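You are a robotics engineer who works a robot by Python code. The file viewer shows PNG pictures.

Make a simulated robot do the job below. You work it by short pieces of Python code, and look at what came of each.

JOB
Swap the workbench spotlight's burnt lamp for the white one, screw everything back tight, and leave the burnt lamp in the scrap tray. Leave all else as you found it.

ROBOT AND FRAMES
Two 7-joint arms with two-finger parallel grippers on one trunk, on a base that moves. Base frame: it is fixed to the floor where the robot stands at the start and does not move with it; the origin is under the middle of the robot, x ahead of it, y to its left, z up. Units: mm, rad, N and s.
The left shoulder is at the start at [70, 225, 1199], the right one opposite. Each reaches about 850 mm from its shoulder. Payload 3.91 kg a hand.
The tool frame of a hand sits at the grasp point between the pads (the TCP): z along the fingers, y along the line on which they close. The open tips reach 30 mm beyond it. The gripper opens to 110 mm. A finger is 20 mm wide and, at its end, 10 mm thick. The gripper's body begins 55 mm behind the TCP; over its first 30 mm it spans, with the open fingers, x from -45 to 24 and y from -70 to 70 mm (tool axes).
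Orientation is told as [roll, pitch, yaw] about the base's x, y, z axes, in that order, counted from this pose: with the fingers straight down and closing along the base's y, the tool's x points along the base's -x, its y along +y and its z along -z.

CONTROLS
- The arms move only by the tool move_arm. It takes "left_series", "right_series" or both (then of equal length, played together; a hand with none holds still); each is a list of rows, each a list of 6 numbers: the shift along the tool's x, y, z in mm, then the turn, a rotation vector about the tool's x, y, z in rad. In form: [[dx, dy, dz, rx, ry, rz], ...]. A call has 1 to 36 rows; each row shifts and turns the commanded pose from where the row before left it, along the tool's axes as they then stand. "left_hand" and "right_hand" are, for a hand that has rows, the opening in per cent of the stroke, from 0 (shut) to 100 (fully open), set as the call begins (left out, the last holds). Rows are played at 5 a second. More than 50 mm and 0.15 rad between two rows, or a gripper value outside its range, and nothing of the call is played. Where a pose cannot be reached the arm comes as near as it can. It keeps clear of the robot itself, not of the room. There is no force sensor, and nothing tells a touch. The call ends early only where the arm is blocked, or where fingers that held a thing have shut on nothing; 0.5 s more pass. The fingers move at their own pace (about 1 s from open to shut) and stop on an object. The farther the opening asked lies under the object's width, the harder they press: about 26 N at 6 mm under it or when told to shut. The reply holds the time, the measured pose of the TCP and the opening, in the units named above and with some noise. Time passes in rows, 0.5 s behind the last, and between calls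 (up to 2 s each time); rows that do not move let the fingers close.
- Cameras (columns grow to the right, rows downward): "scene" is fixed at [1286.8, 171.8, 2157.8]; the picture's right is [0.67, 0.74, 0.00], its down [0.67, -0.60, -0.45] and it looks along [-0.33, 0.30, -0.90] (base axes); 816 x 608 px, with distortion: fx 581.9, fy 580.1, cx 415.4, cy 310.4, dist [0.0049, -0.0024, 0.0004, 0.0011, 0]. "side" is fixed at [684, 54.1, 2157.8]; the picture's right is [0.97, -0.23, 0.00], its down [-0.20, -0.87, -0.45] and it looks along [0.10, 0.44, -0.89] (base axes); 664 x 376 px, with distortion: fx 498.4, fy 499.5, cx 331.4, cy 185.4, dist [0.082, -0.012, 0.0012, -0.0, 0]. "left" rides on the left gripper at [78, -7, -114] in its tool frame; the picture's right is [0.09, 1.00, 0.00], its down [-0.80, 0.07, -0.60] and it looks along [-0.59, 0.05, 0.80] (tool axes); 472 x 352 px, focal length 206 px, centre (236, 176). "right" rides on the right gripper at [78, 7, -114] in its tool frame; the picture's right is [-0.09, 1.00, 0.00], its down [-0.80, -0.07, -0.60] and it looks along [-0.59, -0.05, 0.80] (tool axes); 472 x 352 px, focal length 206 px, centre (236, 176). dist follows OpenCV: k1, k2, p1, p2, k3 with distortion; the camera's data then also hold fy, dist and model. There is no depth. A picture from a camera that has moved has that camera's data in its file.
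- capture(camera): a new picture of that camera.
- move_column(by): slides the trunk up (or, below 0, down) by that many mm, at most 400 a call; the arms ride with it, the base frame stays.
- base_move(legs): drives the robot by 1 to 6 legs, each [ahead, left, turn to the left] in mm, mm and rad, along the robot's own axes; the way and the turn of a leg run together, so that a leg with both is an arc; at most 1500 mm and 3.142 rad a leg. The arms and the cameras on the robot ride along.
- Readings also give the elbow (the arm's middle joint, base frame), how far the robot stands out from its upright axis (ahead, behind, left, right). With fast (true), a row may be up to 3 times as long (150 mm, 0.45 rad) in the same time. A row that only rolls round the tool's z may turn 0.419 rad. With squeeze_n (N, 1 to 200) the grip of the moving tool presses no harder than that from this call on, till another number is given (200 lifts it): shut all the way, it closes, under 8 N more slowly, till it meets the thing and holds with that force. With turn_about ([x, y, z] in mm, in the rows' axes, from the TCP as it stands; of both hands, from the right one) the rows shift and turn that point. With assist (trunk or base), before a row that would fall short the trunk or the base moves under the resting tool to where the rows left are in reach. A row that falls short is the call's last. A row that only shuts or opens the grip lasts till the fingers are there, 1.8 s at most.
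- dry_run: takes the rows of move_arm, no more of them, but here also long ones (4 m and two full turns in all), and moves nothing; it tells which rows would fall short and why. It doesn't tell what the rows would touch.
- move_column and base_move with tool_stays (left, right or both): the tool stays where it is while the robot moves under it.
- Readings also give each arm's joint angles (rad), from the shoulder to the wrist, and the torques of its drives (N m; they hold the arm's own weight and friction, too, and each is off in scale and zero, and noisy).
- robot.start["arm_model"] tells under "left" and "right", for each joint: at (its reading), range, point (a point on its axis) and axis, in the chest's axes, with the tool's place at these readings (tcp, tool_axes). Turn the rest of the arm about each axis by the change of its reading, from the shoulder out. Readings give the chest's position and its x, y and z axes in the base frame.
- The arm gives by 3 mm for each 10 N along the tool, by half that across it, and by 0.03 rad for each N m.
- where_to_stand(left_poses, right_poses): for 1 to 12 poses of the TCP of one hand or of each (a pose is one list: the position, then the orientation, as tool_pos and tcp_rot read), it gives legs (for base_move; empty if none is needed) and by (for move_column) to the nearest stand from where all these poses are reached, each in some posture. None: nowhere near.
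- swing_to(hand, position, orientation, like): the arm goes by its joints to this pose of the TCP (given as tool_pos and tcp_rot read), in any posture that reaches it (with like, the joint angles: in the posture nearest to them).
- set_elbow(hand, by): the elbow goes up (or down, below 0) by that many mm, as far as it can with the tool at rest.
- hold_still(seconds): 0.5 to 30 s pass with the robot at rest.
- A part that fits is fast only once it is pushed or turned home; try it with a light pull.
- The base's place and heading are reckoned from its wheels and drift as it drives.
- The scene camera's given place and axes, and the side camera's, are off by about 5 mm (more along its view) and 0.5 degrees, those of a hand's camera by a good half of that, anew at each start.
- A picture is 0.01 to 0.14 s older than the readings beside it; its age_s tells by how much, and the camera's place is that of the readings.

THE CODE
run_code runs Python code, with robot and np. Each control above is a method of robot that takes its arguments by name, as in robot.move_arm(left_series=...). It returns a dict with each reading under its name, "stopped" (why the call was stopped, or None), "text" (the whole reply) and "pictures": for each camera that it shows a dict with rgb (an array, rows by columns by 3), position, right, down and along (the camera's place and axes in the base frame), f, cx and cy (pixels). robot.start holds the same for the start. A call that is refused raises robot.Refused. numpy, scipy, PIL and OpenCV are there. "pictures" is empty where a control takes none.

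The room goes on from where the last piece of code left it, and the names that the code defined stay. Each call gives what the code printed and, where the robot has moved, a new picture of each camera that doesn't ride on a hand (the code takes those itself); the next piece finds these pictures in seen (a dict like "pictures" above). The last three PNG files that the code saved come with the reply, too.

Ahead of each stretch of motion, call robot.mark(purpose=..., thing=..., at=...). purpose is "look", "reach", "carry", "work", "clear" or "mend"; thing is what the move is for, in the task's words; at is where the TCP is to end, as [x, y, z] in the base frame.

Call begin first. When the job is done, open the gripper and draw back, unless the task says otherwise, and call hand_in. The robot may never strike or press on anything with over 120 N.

Request:
begin()

```text
The code runs in /workdir/runs/start0.
clock: 0.0
left_tool_pos: [259.1, 398.1, 1188.8]
left_tcp_rot: [-0.002, 0.001, 0.001]
left_finger_gap: 110.0
left_joint angles: [0.559, 2.559, -0.14, 2.215, -1.463, 1.0, 1.901]
left_joint torques: [1.36, 4.86, 5.5, -4.39, 0.12, -0.06, -0.06]
left_elbow: [-44.5, 391.3, 1421.9]
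right_tool_pos: [435.5, 79.2, 1168.1]
right_tcp_rot: [-0.002, 0.001, -0.001]
right_finger_gap: 110.3
right_joint angles: [2.653, -0.134, -2.173, 1.482, -0.845, 1.127, -3.0]
right_joint torques: [9.11, 8.6, 1.15, -10.11, -0.1, -0.28, -0.1]
right_elbow: [220.0, -168.6, 1453.2]
trunk travel left (down, up): [-694.0, 246.0]
robot x, y, heading: [0.7, -0.6, 0.0]
stands out: [481.0, 265.0, 468.0, 285.0]
chest position: [3.3, 2.8, 1199.0]
chest axes: [[1.0, 0.0, -0.0024], [0.0, 1.0, -0.002], [0.0024, 0.002, 1.0]]
at 0 s; pictures: scene, side
```

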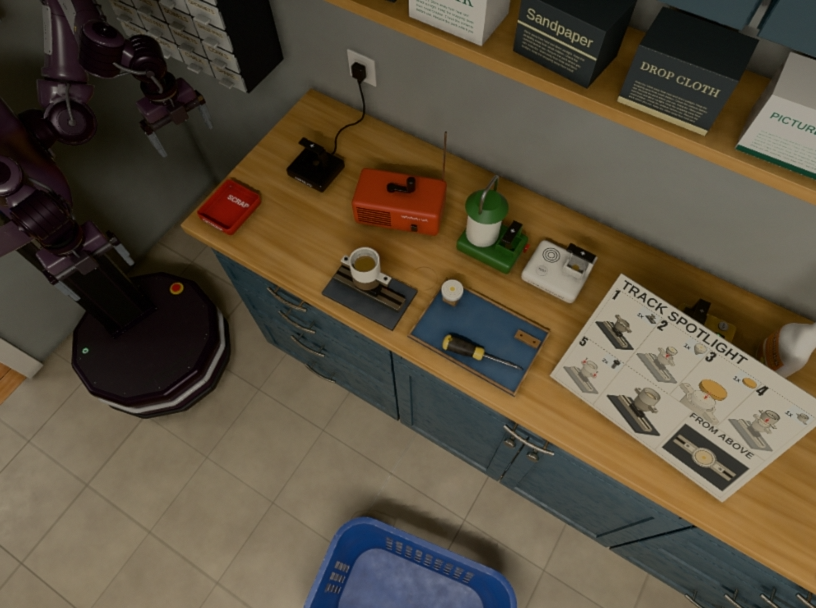

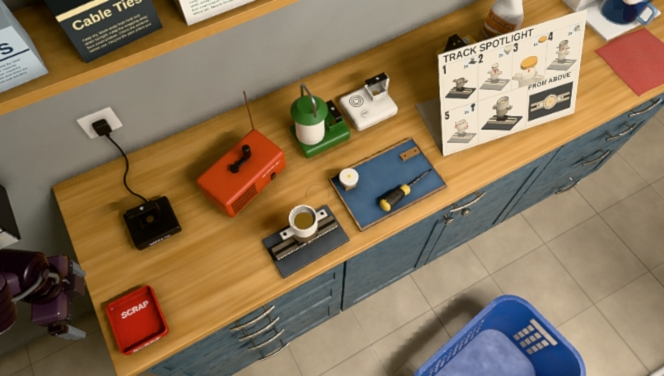

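```python
import numpy as np, cv2
from PIL import Image
print(robot.start.keys())
P=robot.start['pictures']
for k,v in P.items():
    print(k,{a:(b if a!='rgb' else b.shape) for a,b in v.items()})
print(robot.start['arm_model'])
def crop(img,box,s,name):
    x0,y0,x1,y1=box
    c=cv2.resize(img[y0:y1,x0:x1],None,fx=s,fy=s,interpolation=cv2.INTER_CUBIC)
    Image.fromarray(c).save(name)
crop(P['scene']['rgb'],(540,260,816,510),4,'a.png')
crop(P['scene']['rgb'],(300,220,570,410),4,'b.png')
crop(P['side']['rgb'],(250,120,470,290),5,'c.png')
```

```text
dict_keys(['stopped', 'text', 'clock', 'left_tool_pos', 'left_tcp_rot', 'left_finger_gap', 'left_joint angles', 'left_joint torques', 'left_elbow', 'right_tool_pos', 'right_tcp_rot', 'right_finger_gap', 'right_joint angles', 'right_joint torques', 'right_elbow', 'trunk travel left (down, up)', 'robot x, y, heading', 'stands out', 'chest position', 'chest axes', 'pictures', 'arm_model'])
scene {'position': array([1286.8,  171.8, 2157.8]), 'right': array([0.6684, 0.7438, 0.    ]), 'down': array([ 0.6658, -0.5984, -0.4457]), 'along': array([-0.3315,  0.2979, -0.8952]), 'f': 581.9, 'cx': 415.4, 'cy': 310.4, 'fy': 580.1, 'dist': array([ 0.0049, -0.0024,  0.0004,  0.0011,  0.    ]), 'model': 'radial', 'age_s': 0.125, 'rgb': (608, 816, 3)}
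right {'position': array([ 358.6,   86.1, 1281.4]), 'right': array([ 0.0883,  0.9961, -0.002 ]), 'down': array([ 0.8012, -0.0698,  0.5943]), 'along': array([ 0.5919, -0.0541, -0.8043]), 'f': 206.2, 'cx': 236.0, 'cy': 176.0, 'age_s': 0.121, 'rgb': (352, 472, 3)}
left {'position': array([ 180.9,  391.8, 1304.1]), 'right': array([-8.770e-02,  9.961e-01,  3.000e-04]), 'down': array([0.8019, 0.0703, 0.5933]), 'along': array([ 0.5911,  0.0523, -0.8049]), 'f': 206.2, 'cx': 236.0, 'cy': 176.0, 'age_s': 0.134, 'rgb': (352, 472, 3)}
side {'position': array([ 684. ,   54.1, 2157.8]), 'right': array([ 0.974 , -0.2267,  0.    ]), 'down': array([-0.2026, -0.8707, -0.4481]), 'along': array([ 0.1016,  0.4365, -0.894 ]), 'f': 498.4, 'cx': 331.4, 'cy': 185.4, 'fy': 499.5, 'dist': array([ 0.082 , -0.012 ,  0.0012, -0.    ,  0.    ]), 'model': 'radial', 'age_s': 0.117, 'rgb': (376, 664, 3)}
{'left': {'at': [0.55816, 2.559, -0.14015, 2.21395, -1.46276, 0.9999, 1.90119], 'range': [[-1.15192, 2.96706], [-0.40143, 2.56563], [-2.56563, 2.56563], [0.03491, 2.51327], [-1.46608, 1.46608], [-2.00713, 2.00713], [-3.00197, 3.00197]], 'point': [[67.1, 152.6, 0.7], [67.1, 222.6, 0.8], [27.2, 272.0, 64.5], [-48.5, 389.6, 222.5], [231.4, 332.4, 223.6], [252.0, 392.2, 183.3], [252.3, 392.4, 128.3]], 'axis': [[0.0, -1.0, -0.002], [0.8469, -0.001, 0.5317], [0.444, -0.5489, -0.7083], [0.1713, 0.8279, -0.5341], [-0.1722, -0.5086, -0.8436], [-0.9459, 0.3245, -0.0025], [-0.0037, -0.003, 1.0]], 'slides': [False, False, False, False, False, False, False], 'tcp': [252.7, 392.8, -6.7], 'tool_axes': [[-1.0, 0.0001, -0.0037], [0.0001, 1.0, 0.003], [0.0037, 0.003, -1.0]]}, 'right': {'at': [2.6522, -0.13404, -2.17241, 1.48126, -0.84544, 1.12661, -2.99987], 'range': [[-1.15192, 2.96706], [-0.40143, 2.56563], [-2.56563, 2.56563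], [0.03491, 2.51327], [-1.46608, 1.46608], [-2.00713, 2.00713], [-3.00197, 3.00197]], 'point': [[67.1, -157.3, 0.0], [67.1, -227.3, -0.1], [108.9, -215.5, 78.8], [215.2, -171.4, 255.5], [362.8, 65.3, 193.6], [430.0, 74.9, 161.6], [430.2, 75.1, 106.6]], 'axis': [[0.0, -1.0, -0.002], [0.8837, 0.0009, -0.468], [0.4638, 0.132, 0.876], [-0.764, 0.5603, 0.3201], [0.4218, 0.0583, 0.9048], [-0.1415, 0.9899, 0.0022], [0.0039, 0.0027, -1.0]], 'slides': [False, False, False, False, False, False, False], 'tcp': [430.7, 75.4, -28.4], 'tool_axes': [[-1.0, -0.0002, -0.0039], [-0.0002, 1.0, 0.0027], [0.0039, 0.0027, -1.0]]}}
at 0 s; pictures: a.png, b.png, c.png
```

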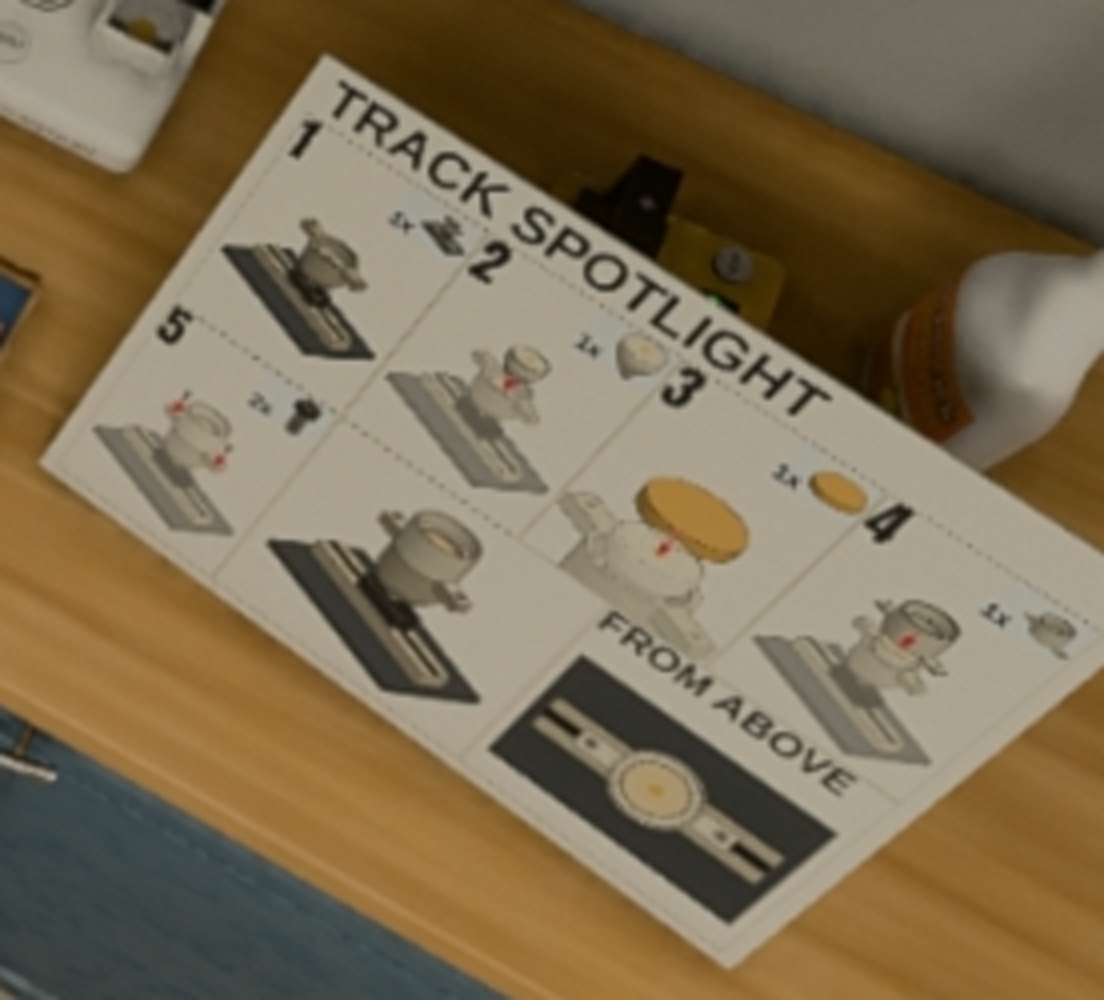

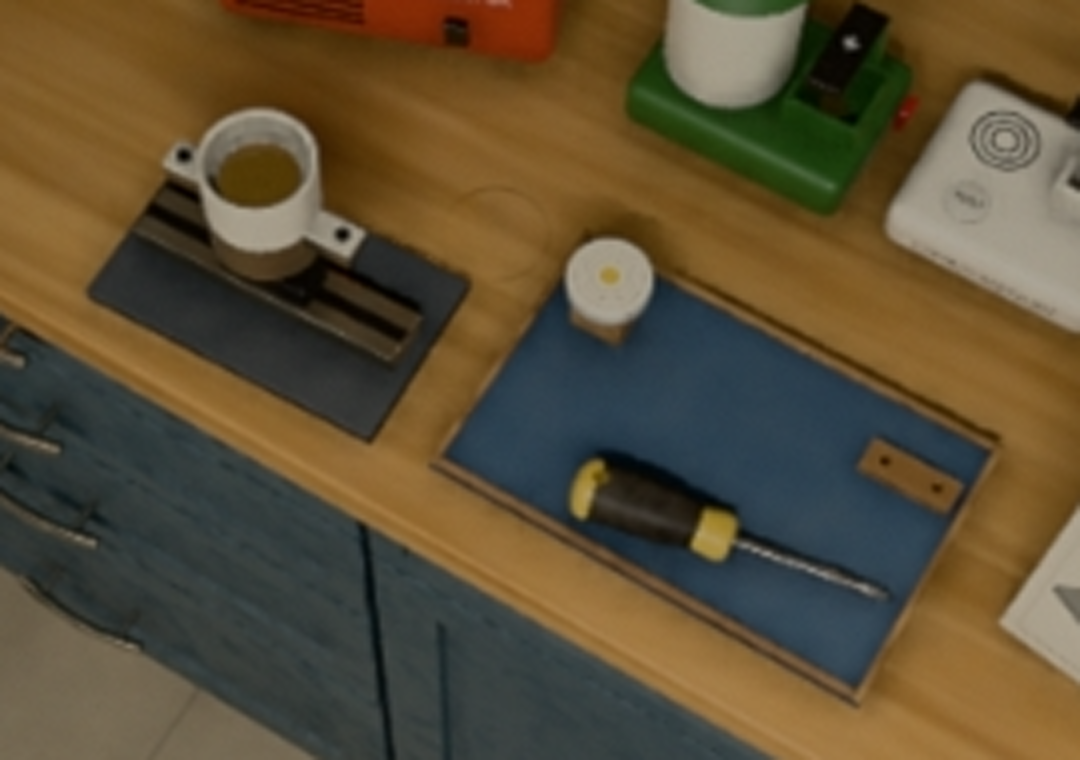

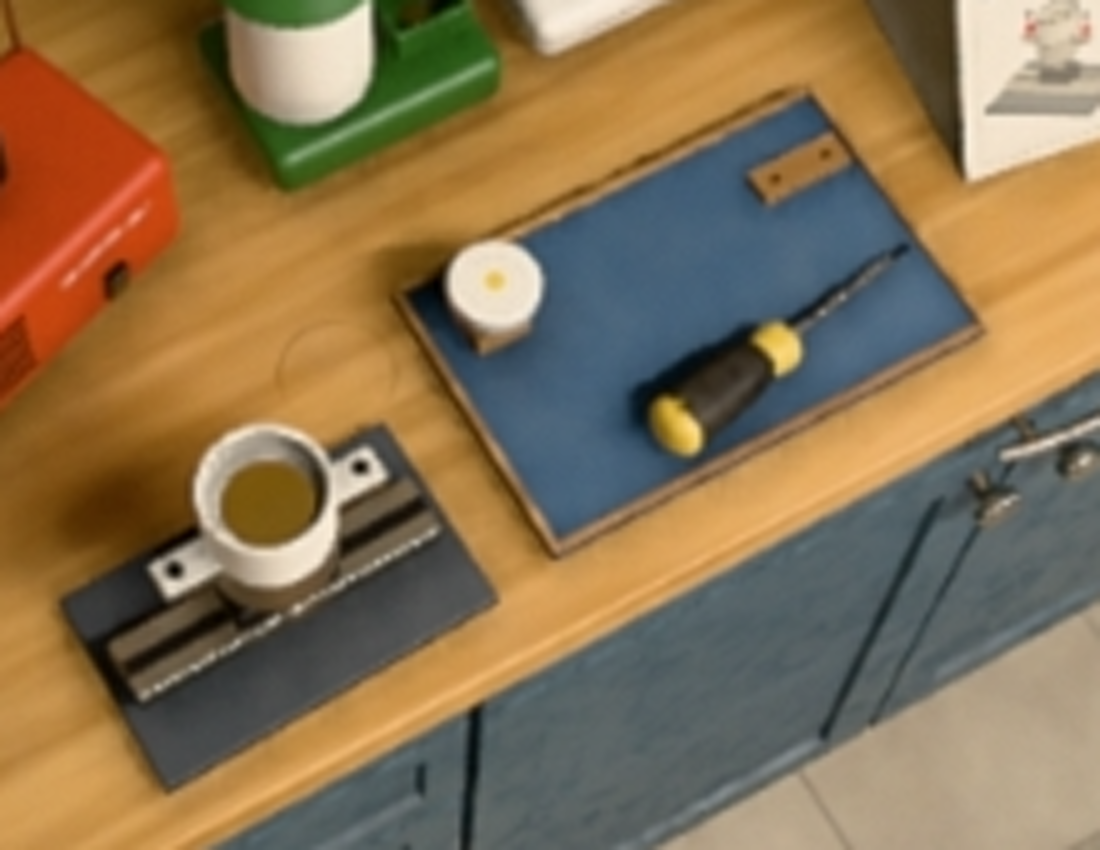

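```python
def cap(cam,n=1):
    acc=None
    for i in range(n):
        r=robot.capture(camera=cam); p=r['pictures'][cam]
        acc=p['rgb'].astype(np.float32) if acc is None else acc+p['rgb']
    p=dict(p); p['avg']=acc/n; p['rgb']=np.clip(acc/n+0.5,0,255).astype(np.uint8); p['reading']={k:v for k,v in r.items() if k!='pictures'}
    return p
S0=cap('scene',8); D0=cap('side',8)
print(S0['reading'])
crop(D0['rgb'],(425,0,600,165),6,'a.png')
L0=cap('left');R0=cap('right')
Image.fromarray(cv2.resize(np.hstack([L0['rgb'],R0['rgb']]),None,fx=1.5,fy=1.5)).save('b.png')
crop(S0['rgb'],(0,0,816,608),2,'c.png')
```

```text
{'stopped': None, 'text': 'taken', 'taken': ''}
at 0 s; pictures: a.png, b.png, c.png
```

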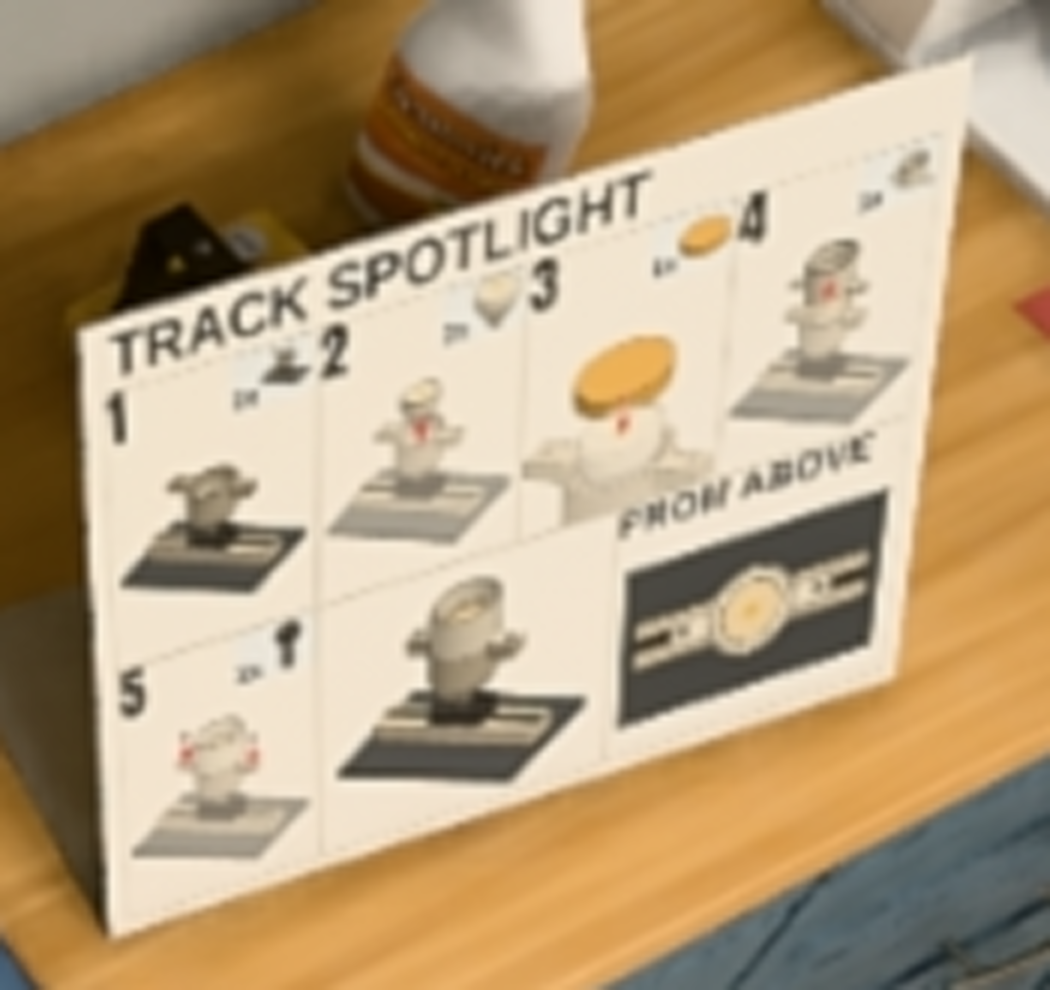

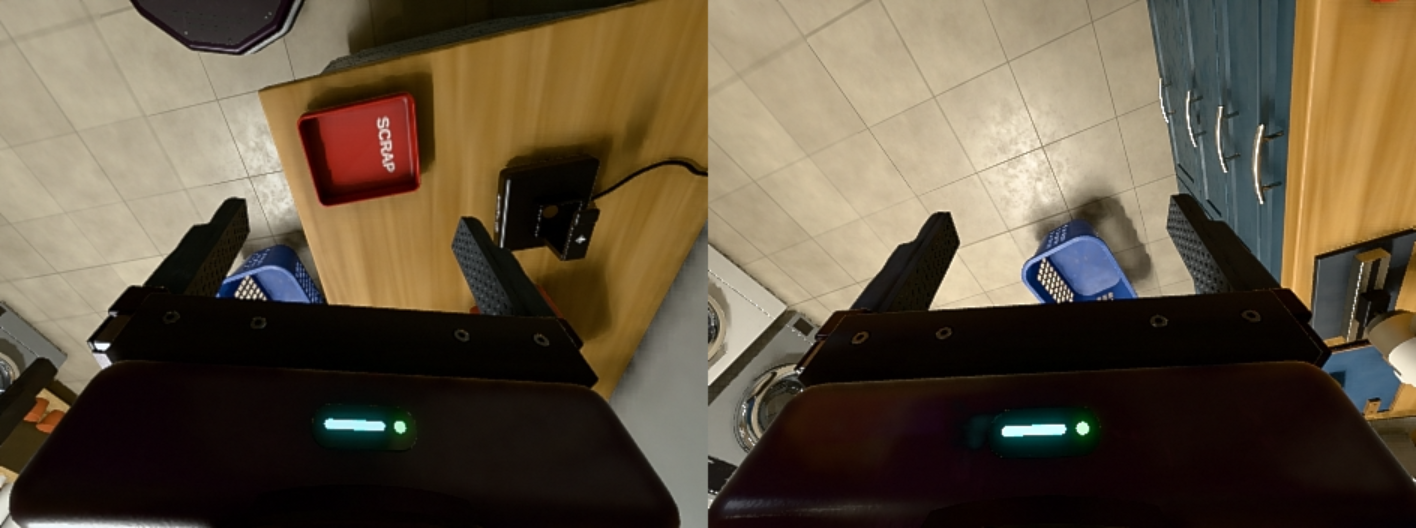

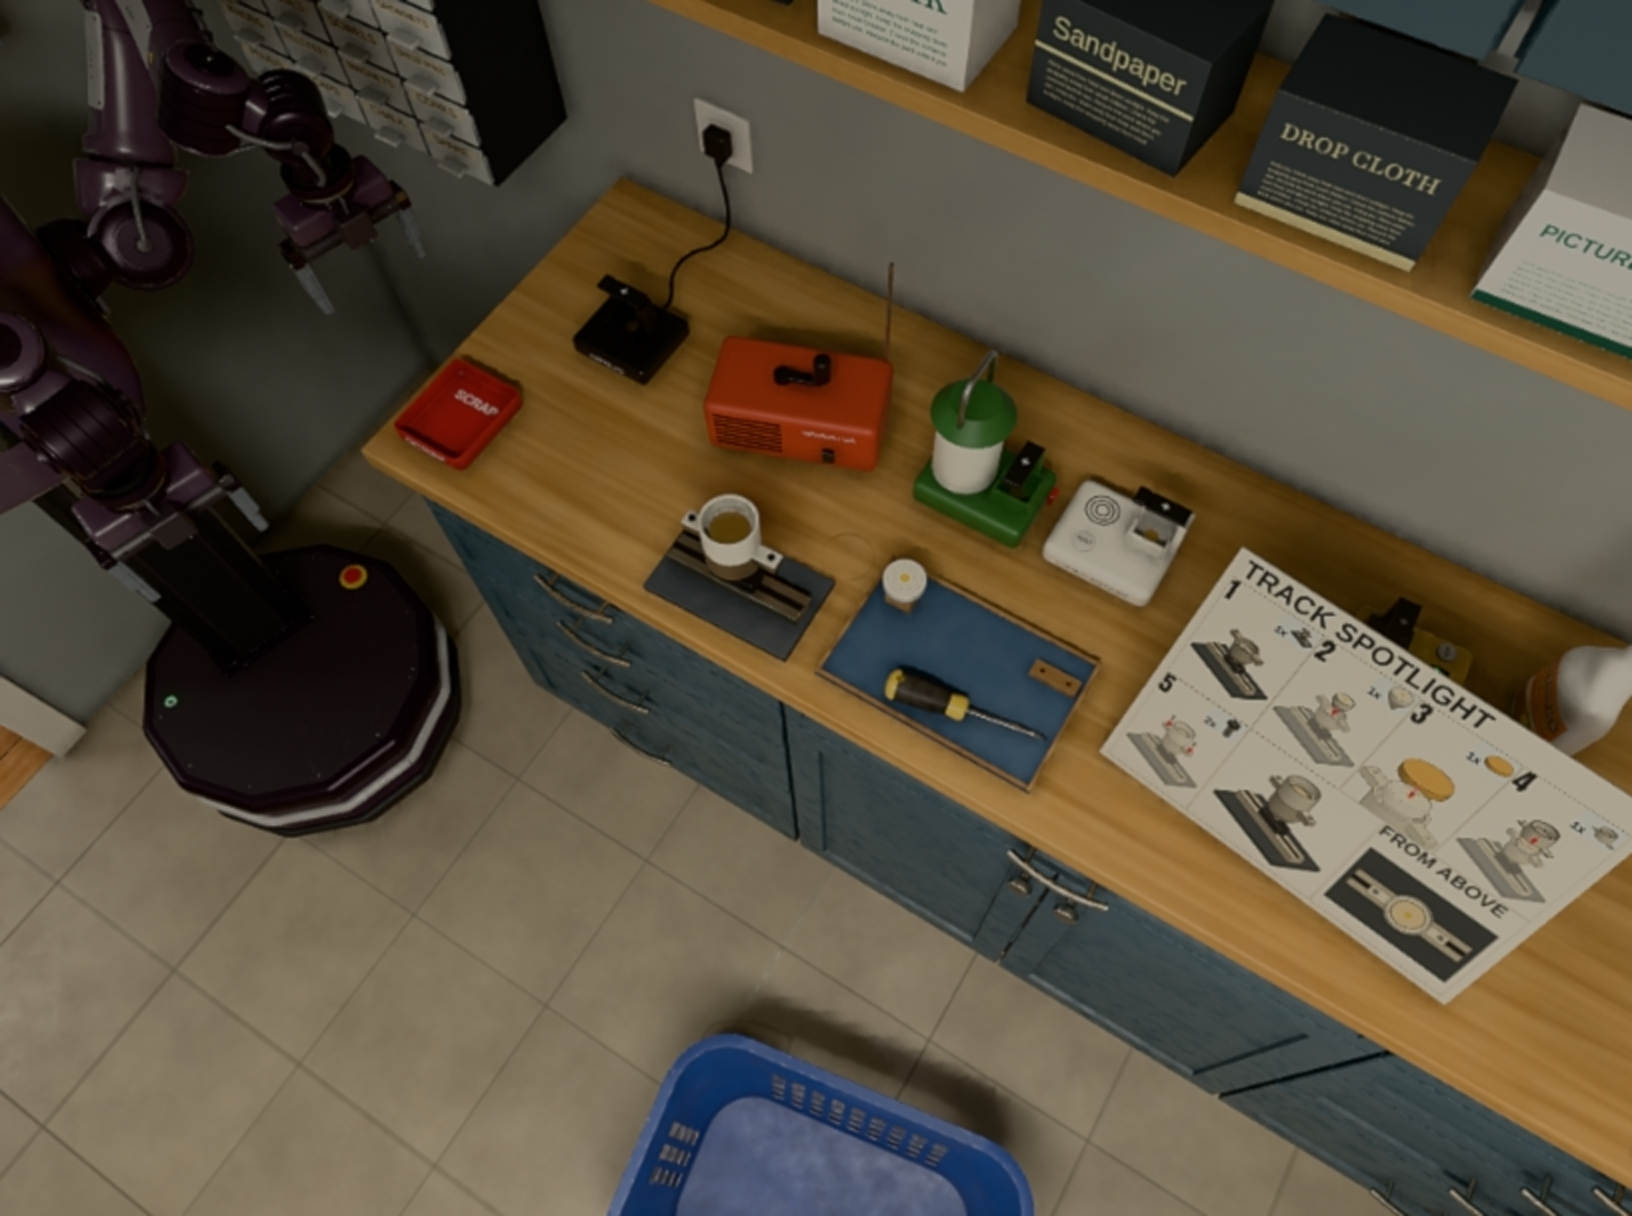

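```python
np.set_printoptions(precision=2,suppress=True,linewidth=150)
from scipy.spatial.transform import Rotation as Rot
from scipy.optimize import least_squares
def Kd(p):
    K=np.array([[p['f'],0,p['cx']],[0,p.get('fy',p['f']),p['cy']],[0,0,1]],float)
    return K,np.array(p.get('dist',np.zeros(5)),float)
def Rc(p):
    R=np.array([p['right'],p['down'],p['along']],float)
    u,s,vt=np.linalg.svd(R); return u@vt
def ray(p,uv):
    K,d=Kd(p)
    x=cv2.undistortPoints(np.array([[uv]],float),K,d)[0,0]
    v=Rc(p).T@np.array([x[0],x[1],1.]); return np.array(p['position'],float),v/np.linalg.norm(v)
def proj(p,X):
    K,d=Kd(p); X=np.atleast_2d(np.array(X,float))
    Xc=(X-p['position'])@Rc(p).T
    return cv2.projectPoints(Xc,np.zeros(3),np.zeros(3),K,d)[0][:,0]
def tri(obs):
    A=np.zeros((3,3));b=np.zeros(3)
    for p,uv in obs:
        o,v=ray(p,uv);M=np.eye(3)-np.outer(v,v);A+=M;b+=M@o
    X=np.linalg.solve(A,b)
    return X,[np.round(proj(p,X)[0]-uv,1) for p,uv in obs]
def onz(p,uv,z):
    o,v=ray(p,uv);return o+v*(z-o[2])/v[2]
def un(box,s,uv): return np.array([box[0]+(uv[0]+.5)/s-.5,box[1]+(uv[1]+.5)/s-.5])
bs=((300,220),4);bd=((250,120),5)
pts={'screwL':((184,155),(175,570)),'screwR':((342,234),(360,467)),'lamp':((610,275),(494,281)),
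'holeL':((885,461),(776,179)),'holeR':((937,488),(826,155)),'tip':((888,596),(906,247)),
'trayFL':((432,463),(558,556)),'trayFR':((858,703),(984,328)),'trayBR':((1000,443),(806,89)),
'plateFL':((89,293),(169,788)),'plateFR':((368,438),(497,598)),'plateBR':((470,284),(382,424)),'hoodtop':((259,161),(264,487)),'collar':((714,533),(776,348)),'butt':((590,490),(677,424))}
T0={}
for k,(a,b) in pts.items():
    X,e=tri([(S0,un(*bs,a)),(D0,un(*bd,b))]);T0[k]=X;print(k,X,e)
for k,a,b in [('corner back',(311,89),(52,187)),('antenna',(445.5,131.5),(245,91)),('scrapBR',(260.5,197),(150,285)),('cardTL',(621,273.5),(437.5,54)),('cardBL',(550,375.5),(443,156))]:
    print(k,tri([(S0,np.array(a)),(D0,np.array(b))]))
for uv in [(181,226),(400,355),(816,592)]: print('edge',onz(S0,uv,900))
for uv in [(365,518),(340,530),(307,606),(500,573),(515,600)]: print('basket',onz(S0,uv,250),onz(S0,uv,0))
for uv in [(270,343),(398,420),(610,548)]: print('cab',onz(S0,uv,100))
```

```text
screwL [ 671.87  508.28 1037.75] [array([-1.8,  2.5]), array([-1. , -2.7])]
screwR [ 770.    540.84 1037.46] [array([-1.9,  2.6]), array([-1. , -2.7])]
lamp [867.71 655.43 980.91] [array([-2.1,  3. ]), array([-1.1, -2.9])]
holeL [1045.43  705.55  937.39] [array([-2.4,  3.4]), array([-1.1, -3.1])]
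holeR [1077.1   714.02  938.78] [array([-2.6,  3.6]), array([-1.2, -3.3])]
tip [1103.11  647.4   936.56] [array([-2.4,  3.3]), array([-1.2, -3.1])]
trayFL [869.3  516.05 926.72] [array([-2.2,  3. ]), array([-1.2, -3. ])]
trayFR [1133.28  594.98  923.35] [array([-2.3,  3.2]), array([-1.2, -3. ])]
trayBR [1081.15  763.34  932.72] [array([-2.8,  3.9]), array([-1.2, -3.6])]
plateFL [646.19 439.56 923.2 ] [array([-1.8,  2.4]), array([-1. , -2.7])]
plateFR [832.26 499.85 926.42] [array([-2. ,  2.7]), array([-1.1, -2.8])]
plateBR [795.84 612.2  924.88] [array([-2. ,  2.8]), array([-1.1, -2.8])]
hoodtop [ 720.9   525.96 1071.84] [array([-1.8,  2.5]), array([-1. , -2.7])]
collar [1012.85  600.34  942.93] [array([-2.3,  3.1]), array([-1.2, -3. ])]
butt [947.65 566.92 945.16] [array([-2. ,  2.8]), array([-1.1, -2.7])]
corner back (array([ 79.74, 838.48, 912.69]), [array([-1.1,  2.1]), array([-1.1, -2.4])])
antenna (array([ 649.03,  828.19, 1189.6 ]), [array([-1.7,  3.1]), array([-1.1, -3.1])])
scrapBR (array([324.89, 491.75, 938.99]), [array([-1.5,  2.2]), array([-0.9, -2.7])])
cardTL (array([1134.12,  831.68, 1188.66]), [array([-2.3,  3.3]), array([-0.8, -3. ])])
cardBL (array([1154.79,  687.26,  922.65]), [array([-2.6,  3.6]), array([-1.2, -3.3])])
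edge [229.59 300.88 900.  ]
edge [883.51 486.04 900.  ]
edge [1794.14  758.67  900.  ]
basket [1012.93  207.01  250.  ] [977.04 211.62   0.  ]
basket [988.46 127.24 250.  ] [949.37 121.4    0.  ]
basket [1087.34  -75.09  250.  ] [1061.21 -107.44    0.  ]
basket [1401.96  407.2   250.  ] [1417.05  438.05    0.  ]
basket [1481.74  388.09  250.  ] [1507.28  416.43    0.  ]
cab [255.48 346.99 100.  ]
cab [812.44 513.49 100.  ]
cab [1598.84  747.5   100.  ]
at 0 s; pictures: none, as the robot has not moved
```

```python
def zoom(img,box,s,gamma=1.0,grid=0):
    x0,y0,x1,y1=box
    c=cv2.resize(np.asarray(img[y0:y1,x0:x1],np.float32),None,fx=s,fy=s,interpolation=cv2.INTER_LANCZOS4)
    c=(255*(np.clip(c,0,255)/255)**gamma).astype(np.uint8).copy()
    if grid:
        for x in range((x0//grid+1)*grid,x1,grid):
            X=int(round((x-x0+.5)*s-.5)); cv2.line(c,(X,0),(X,10),(0,255,255),1); cv2.putText(c,str(x),(X-12,22),0,0.4,(0,255,255),1)
        for y in range((y0//grid+1)*grid,y1,grid):
            Y=int(round((y-y0+.5)*s-.5)); cv2.line(c,(0,Y),(10,Y),(0,255,255),1); cv2.putText(c,str(y),(12,Y+4),0,0.4,(0,255,255),1)
    return c
def save(c,n): Image.fromarray(c).save(n)
save(np.hstack([zoom(S0['avg'],(330,238,410,318),9,0.75,10),zoom(D0['avg'],(265,190,345,270),9,0.85,10)]),'a.png')
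save(np.hstack([zoom(S0['avg'],(295,500,525,608),3,0.75,20),zoom(D0['avg'],(400,268,630,376),3,0.85,20)]),'b.png')
save(np.hstack([zoom(S0['avg'],(430,270,530,380),7,0.75,10),zoom(D0['avg'],(335,120,440,230),7,0.85,10)]),'c.png')
```

```text
at 0 s; pictures: a.png, b.png, c.png
```

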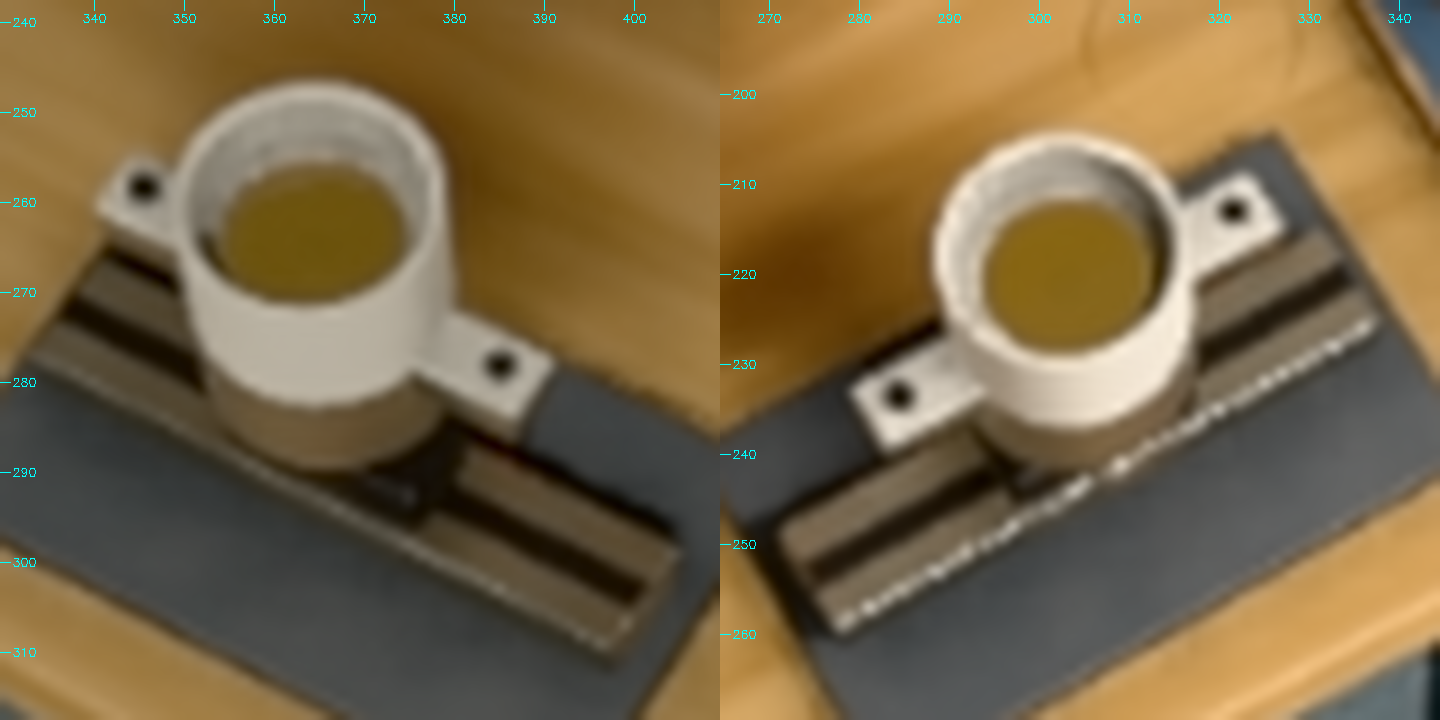

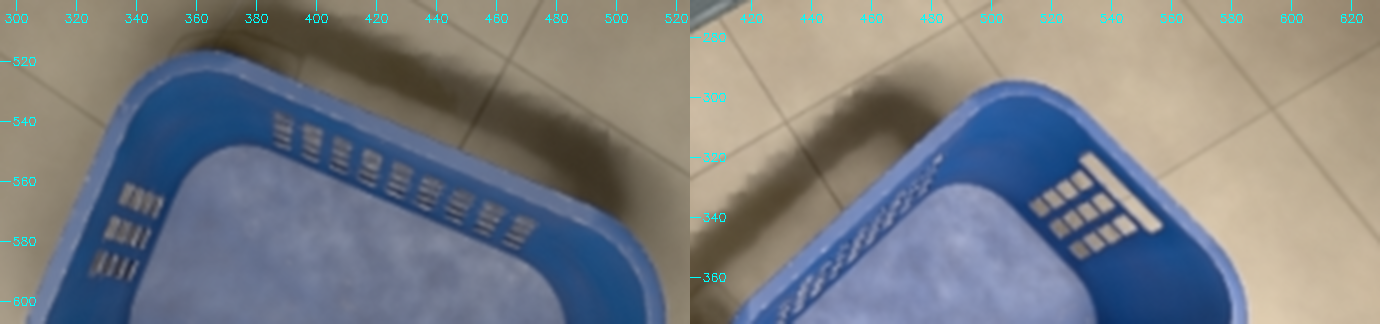

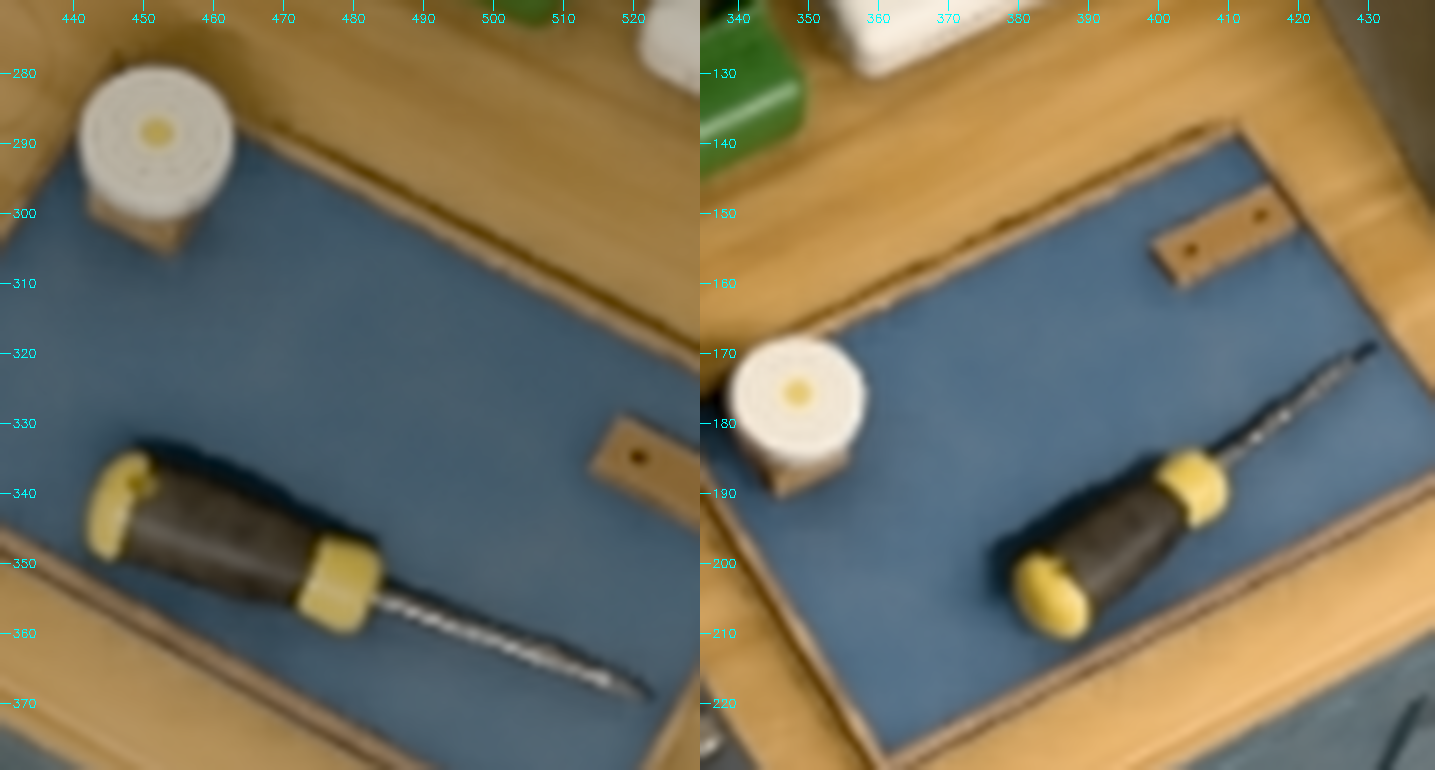

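```python
save(zoom(L0['avg'],(160,0,472,200),4,0.7,20),'a.png')
save(zoom(R0['avg'],(372,130,472,300),6,0.7,10),'b.png')
save(np.hstack([zoom(S0['avg'],(170,80,370,250),4,0.7,20),zoom(D0['avg'],(30,176,230,346),4,0.85,20)]),'c.png')
```

```text
at 0 s; pictures: a.png, b.png, c.png
```

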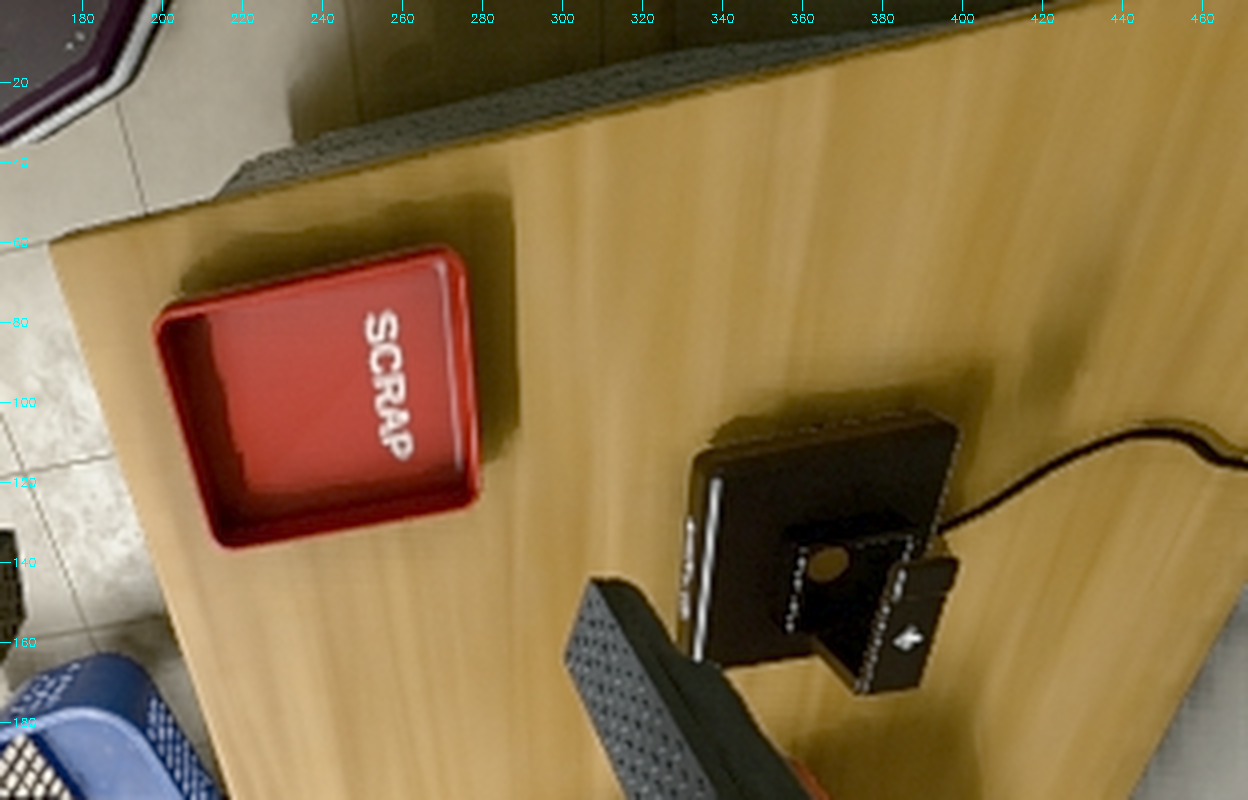

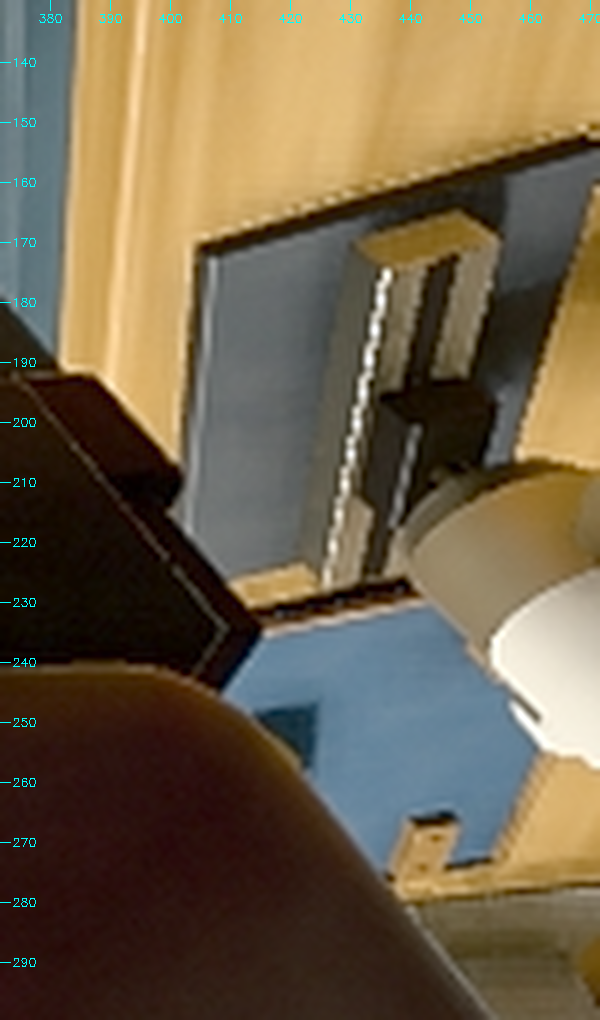

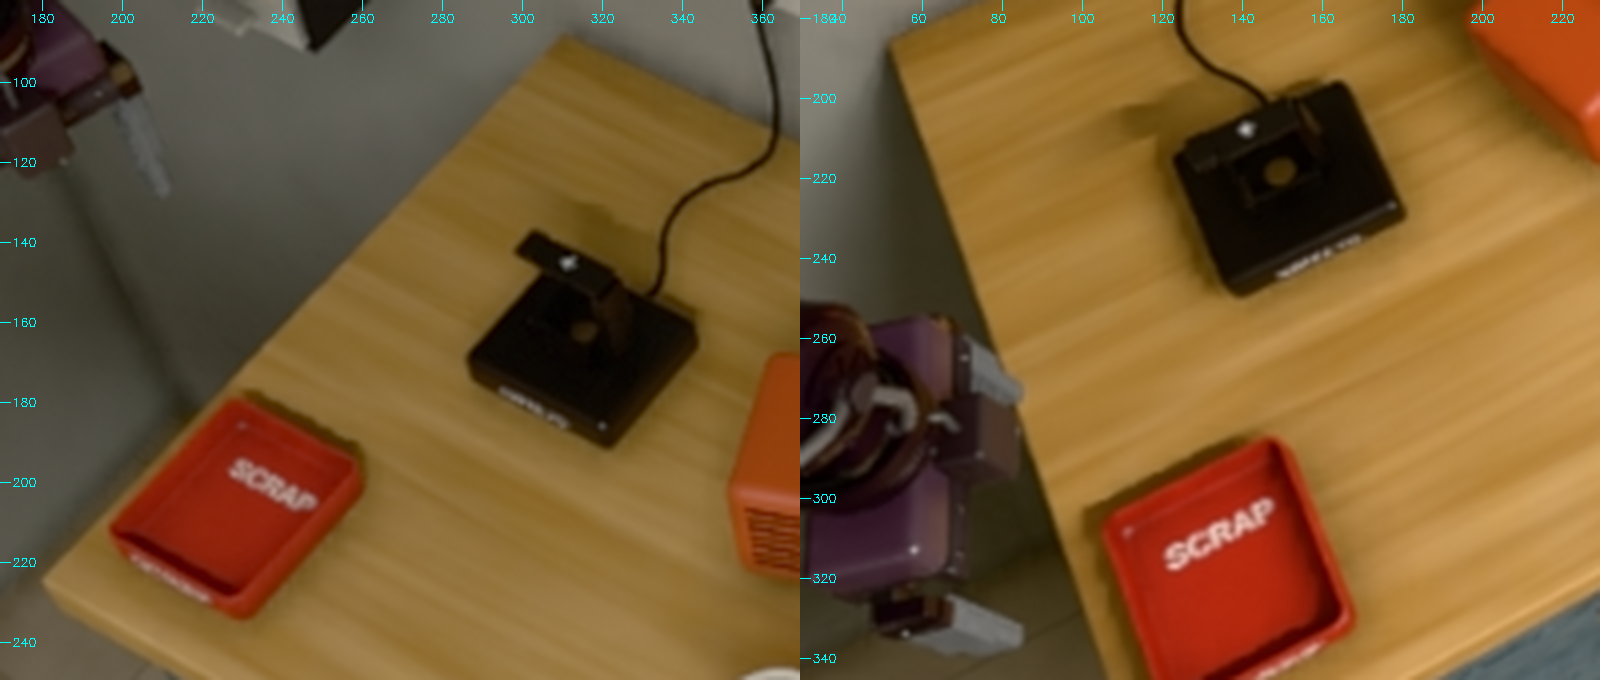

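```python
def adj(p,d):
    q=dict(p);R=Rc(p)@Rot.from_rotvec(d[3:6]).as_matrix().T
    q['position']=np.array(p['position'])+d[:3];q['right'],q['down'],q['along']=R;return q
OB={k:[(0,un(*bs,a)),(1,un(*bd,b))] for k,(a,b) in pts.items() if k not in('butt',)}
s2=((170,80),4);d2=((30,176),4);l2=((160,0),4);r2=((372,130),6)
OB['plus']=[(0,un(*s2,(569,263))),(1,un(*d2,(1246-800,128))),(2,un(*l2,(908,637)))]
OB['dot']=[(0,un(*s2,(583,331))),(1,un(*d2,(1279-800,171))),(2,un(*l2,(826,563)))]
OB['cornF']=[(0,un(*s2,(43,580))),(2,un(*l2,(50,244)))]
OB['cornB']=[(0,un(*s2,(565,33))),(1,un(*d2,(890-800,46)))]
OB['R']=[(0,un(*s2,(273,484))),(1,un(*d2,(1220-800,535))),(2,un(*l2,(389,385)))]
OB['plateFL'].append((3,un(*r2,(203,256))))
OB['holeL'].append((3,un(*r2,(434,837))));OB['holeR'].append((3,un(*r2,(423,864))))
cams=[S0,D0,L0,R0];names=list(OB)
X0=np.array([tri([(cams[c],uv) for c,uv in OB[k]])[0] for k in names])
def res(x):
    cs=[adj(c,x[6*i:6*i+6]) for i,c in enumerate(cams)];X=x[24:].reshape(-1,3);r=[]
    for k,Xk in zip(names,X):
        for c,uv in OB[k]: r+=list((proj(cs[c],Xk)[0]-uv)/0.35)
    for i in range(4):
        s=1 if i<2 else .6
        r+=list(x[6*i:6*i+3]/(4*s))+list(x[6*i+3:6*i+6]/(0.006*s))
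    g=dict(zip(names,X))
    for a,b in [('screwL','screwR'),('holeL','holeR'),('trayFL','trayFR'),('trayFL','trayBR'),('plateFL','plateFR'),('plateFL','plateBR'),('cornF','cornB')]: r.append((g[a][2]-g[b][2])/1.5)
    r.append((g['plateFL'][2]-g['cornF'][2]-5)/2)
    return np.array(r)
sol=least_squares(res,np.r_[np.zeros(24),X0.ravel()],x_scale=np.r_[np.tile([1,1,1,.001,.001,.001],4),np.ones(X0.size)])
print(sol.cost);print(sol.x[:24].reshape(4,6)*[1,1,1,57.3,57.3,57.3])
CAL={'scene':sol.x[:6],'side':sol.x[6:12]}
S1=adj(S0,CAL['scene']);D1=adj(D0,CAL['side'])
G=dict(zip(names,sol.x[24:].reshape(-1,3)))
d=G['cornB']-G['cornF'];TH=np.arctan2(d[1],d[0])-np.pi/2;print('th',np.degrees(TH))
TH=np.radians(16.5)
RB=Rot.from_euler('z',TH).as_matrix()
toB=lambda X:np.array(X,float)@RB
frB=lambda X:RB@np.array(X,float)
for k in names: print(k,G[k],toB(G[k]))
for z in (200,250,300,350):
    print(z,[toB(onz(S1,uv,z))[:2].round() for uv in [(372,518),(495,569),(516,600),(331,540),(305,606)]],[toB(onz(D1,uv,z))[:2].round() for uv in [(416,370),(494,299),(520,298),(583,360)]])
print('antenna',toB(tri([(S1,np.array((445.5,131.5))),(D1,np.array((245,91)))])[0]))
print('cardTL',toB(tri([(S1,np.array((621,273.5))),(D1,np.array((437.5,54)))])[0]),toB(tri([(S1,np.array((550,375.5))),(D1,np.array((443,156)))])[0]))
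print('lantern',tri([(S1,np.array((491,181))),(D1,np.array((307,91)))]),toB(tri([(S1,np.array((491,181))),(D1,np.array((307,91)))])[0]))
print('radio',toB(tri([(S1,np.array((438,213))),(D1,np.array((283,152)))])[0]))
for z in (1300,1400,1500): print('shelf',z,toB(onz(S1,(400,33),z)),toB(onz(S1,(800,197),z)),toB(onz(D1,(5,114),z)),toB(onz(D1,(270,10),z)))
print('handle',toB(tri([(S1,np.array((285,302))),(D1,np.array((254,321)))])[0]))
```

```text
18.56462040001529
[[ 4.72 -1.13 -1.78 -0.73  0.03 -0.22]
 [-0.65 -2.43 -3.1   0.11 -0.12  0.1 ]
 [-0.07 -0.1   0.65 -0.05  0.    0.05]
 [-1.4   1.38  1.11  0.17 -0.06  0.09]]
th 16.092104732194848
screwL [ 673.81  502.98 1029.97] [ 788.91  290.89 1029.97]
screwR [ 772.39  535.46 1029.8 ] [ 892.66  294.04 1029.8 ]
lamp [870.51 650.6  971.27] [1019.45  376.57  971.27]
holeL [1049.23  700.51  927.32] [1204.98  373.67  927.32]
holeR [1080.85  710.1   926.85] [1238.02  373.88  926.85]
tip [1106.93  641.73  927.65] [1243.61  300.91  927.65]
trayFL [872.07 509.91 918.94] [980.98 241.23 918.94]
trayFR [1136.95  587.71  918.06] [1257.05  240.6   918.06]
trayBR [1085.15  760.29  919.54] [1256.4   420.78  919.54]
plateFL [648.65 432.89 917.05] [744.89 230.83 917.05]
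plateFR [834.76 493.88 917.77] [940.65 236.46 917.77]
plateBR [798.58 606.29 916.86] [937.89 354.52 916.86]
hoodtop [ 722.97  520.92 1063.92] [ 841.15  294.13 1063.92]
collar [1016.25  594.46  934.61] [1143.24  281.35  934.61]
plus [ 340.3   660.16 1008.  ] [ 513.78  536.33 1008.  ]
dot [339.19 658.81 942.15] [512.34 535.34 942.15]
cornF [239.84 288.42 909.73] [311.88 208.42 909.73]
cornB [ 83.17 831.5  908.85] [315.9  773.64 908.85]
R [282.59 439.1  915.62] [395.66 340.76 915.62]
200 [array([1039., -100.]), array([1443.,  -28.]), array([1536.,  -70.]), array([ 965., -221.]), array([1004., -414.])] [array([1056.,  -97.]), array([1467.,  -30.]), array([1556.,  -75.]), array([1607., -359.])]
250 [array([1046., -102.]), array([1439.,  -32.]), array([1530.,  -74.]), array([ 973., -221.]), array([1012., -408.])] [array([1046.,  -99.]), array([1446.,  -33.]), array([1534.,  -77.]), array([1583., -353.])]
300 [array([1052., -105.]), array([1435.,  -37.]), array([1523.,  -77.]), array([ 982., -221.]), array([1019., -403.])] [array([1036., -100.]), array([1426.,  -36.]), array([1511.,  -79.]), array([1559., -348.])]
350 [array([1058., -108.]), array([1431.,  -41.]), array([1517.,  -81.]), array([ 990., -220.]), array([1026., -398.])] [array([1026., -101.]), array([1405.,  -39.]), array([1488.,  -80.]), array([1535., -342.])]
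antenna [ 858.17  609.31 1176.35]
cardTL [1327.6   472.98 1176.28] [1304.85  324.56  913.16]
lantern (array([ 799.23,  821.69, 1145.04]), [array([-0.7,  1.2]), array([-0.4, -1.1])]) [ 999.69  560.86 1145.04]
radio [ 895.31  517.28 1001.47]
shelf 1300 [ 690.46  696.55 1300.  ] [1533.73  697.5  1300.  ] [ 394.19  689.99 1300.  ] [ 982.78  692.98 1300.  ]
shelf 1400 [ 760.12  591.44 1400.  ] [1504.88  592.28 1400.  ] [ 426.44  592.35 1400.  ] [ 946.17  594.99 1400.  ]
shelf 1500 [ 829.79  486.34 1500.  ] [1476.04  487.07 1500.  ] [ 458.7   494.71 1500.  ] [ 909.56  497.   1500.  ]
handle [631.25 196.86 810.57]
at 0 s; pictures: none, as the robot has not moved
```

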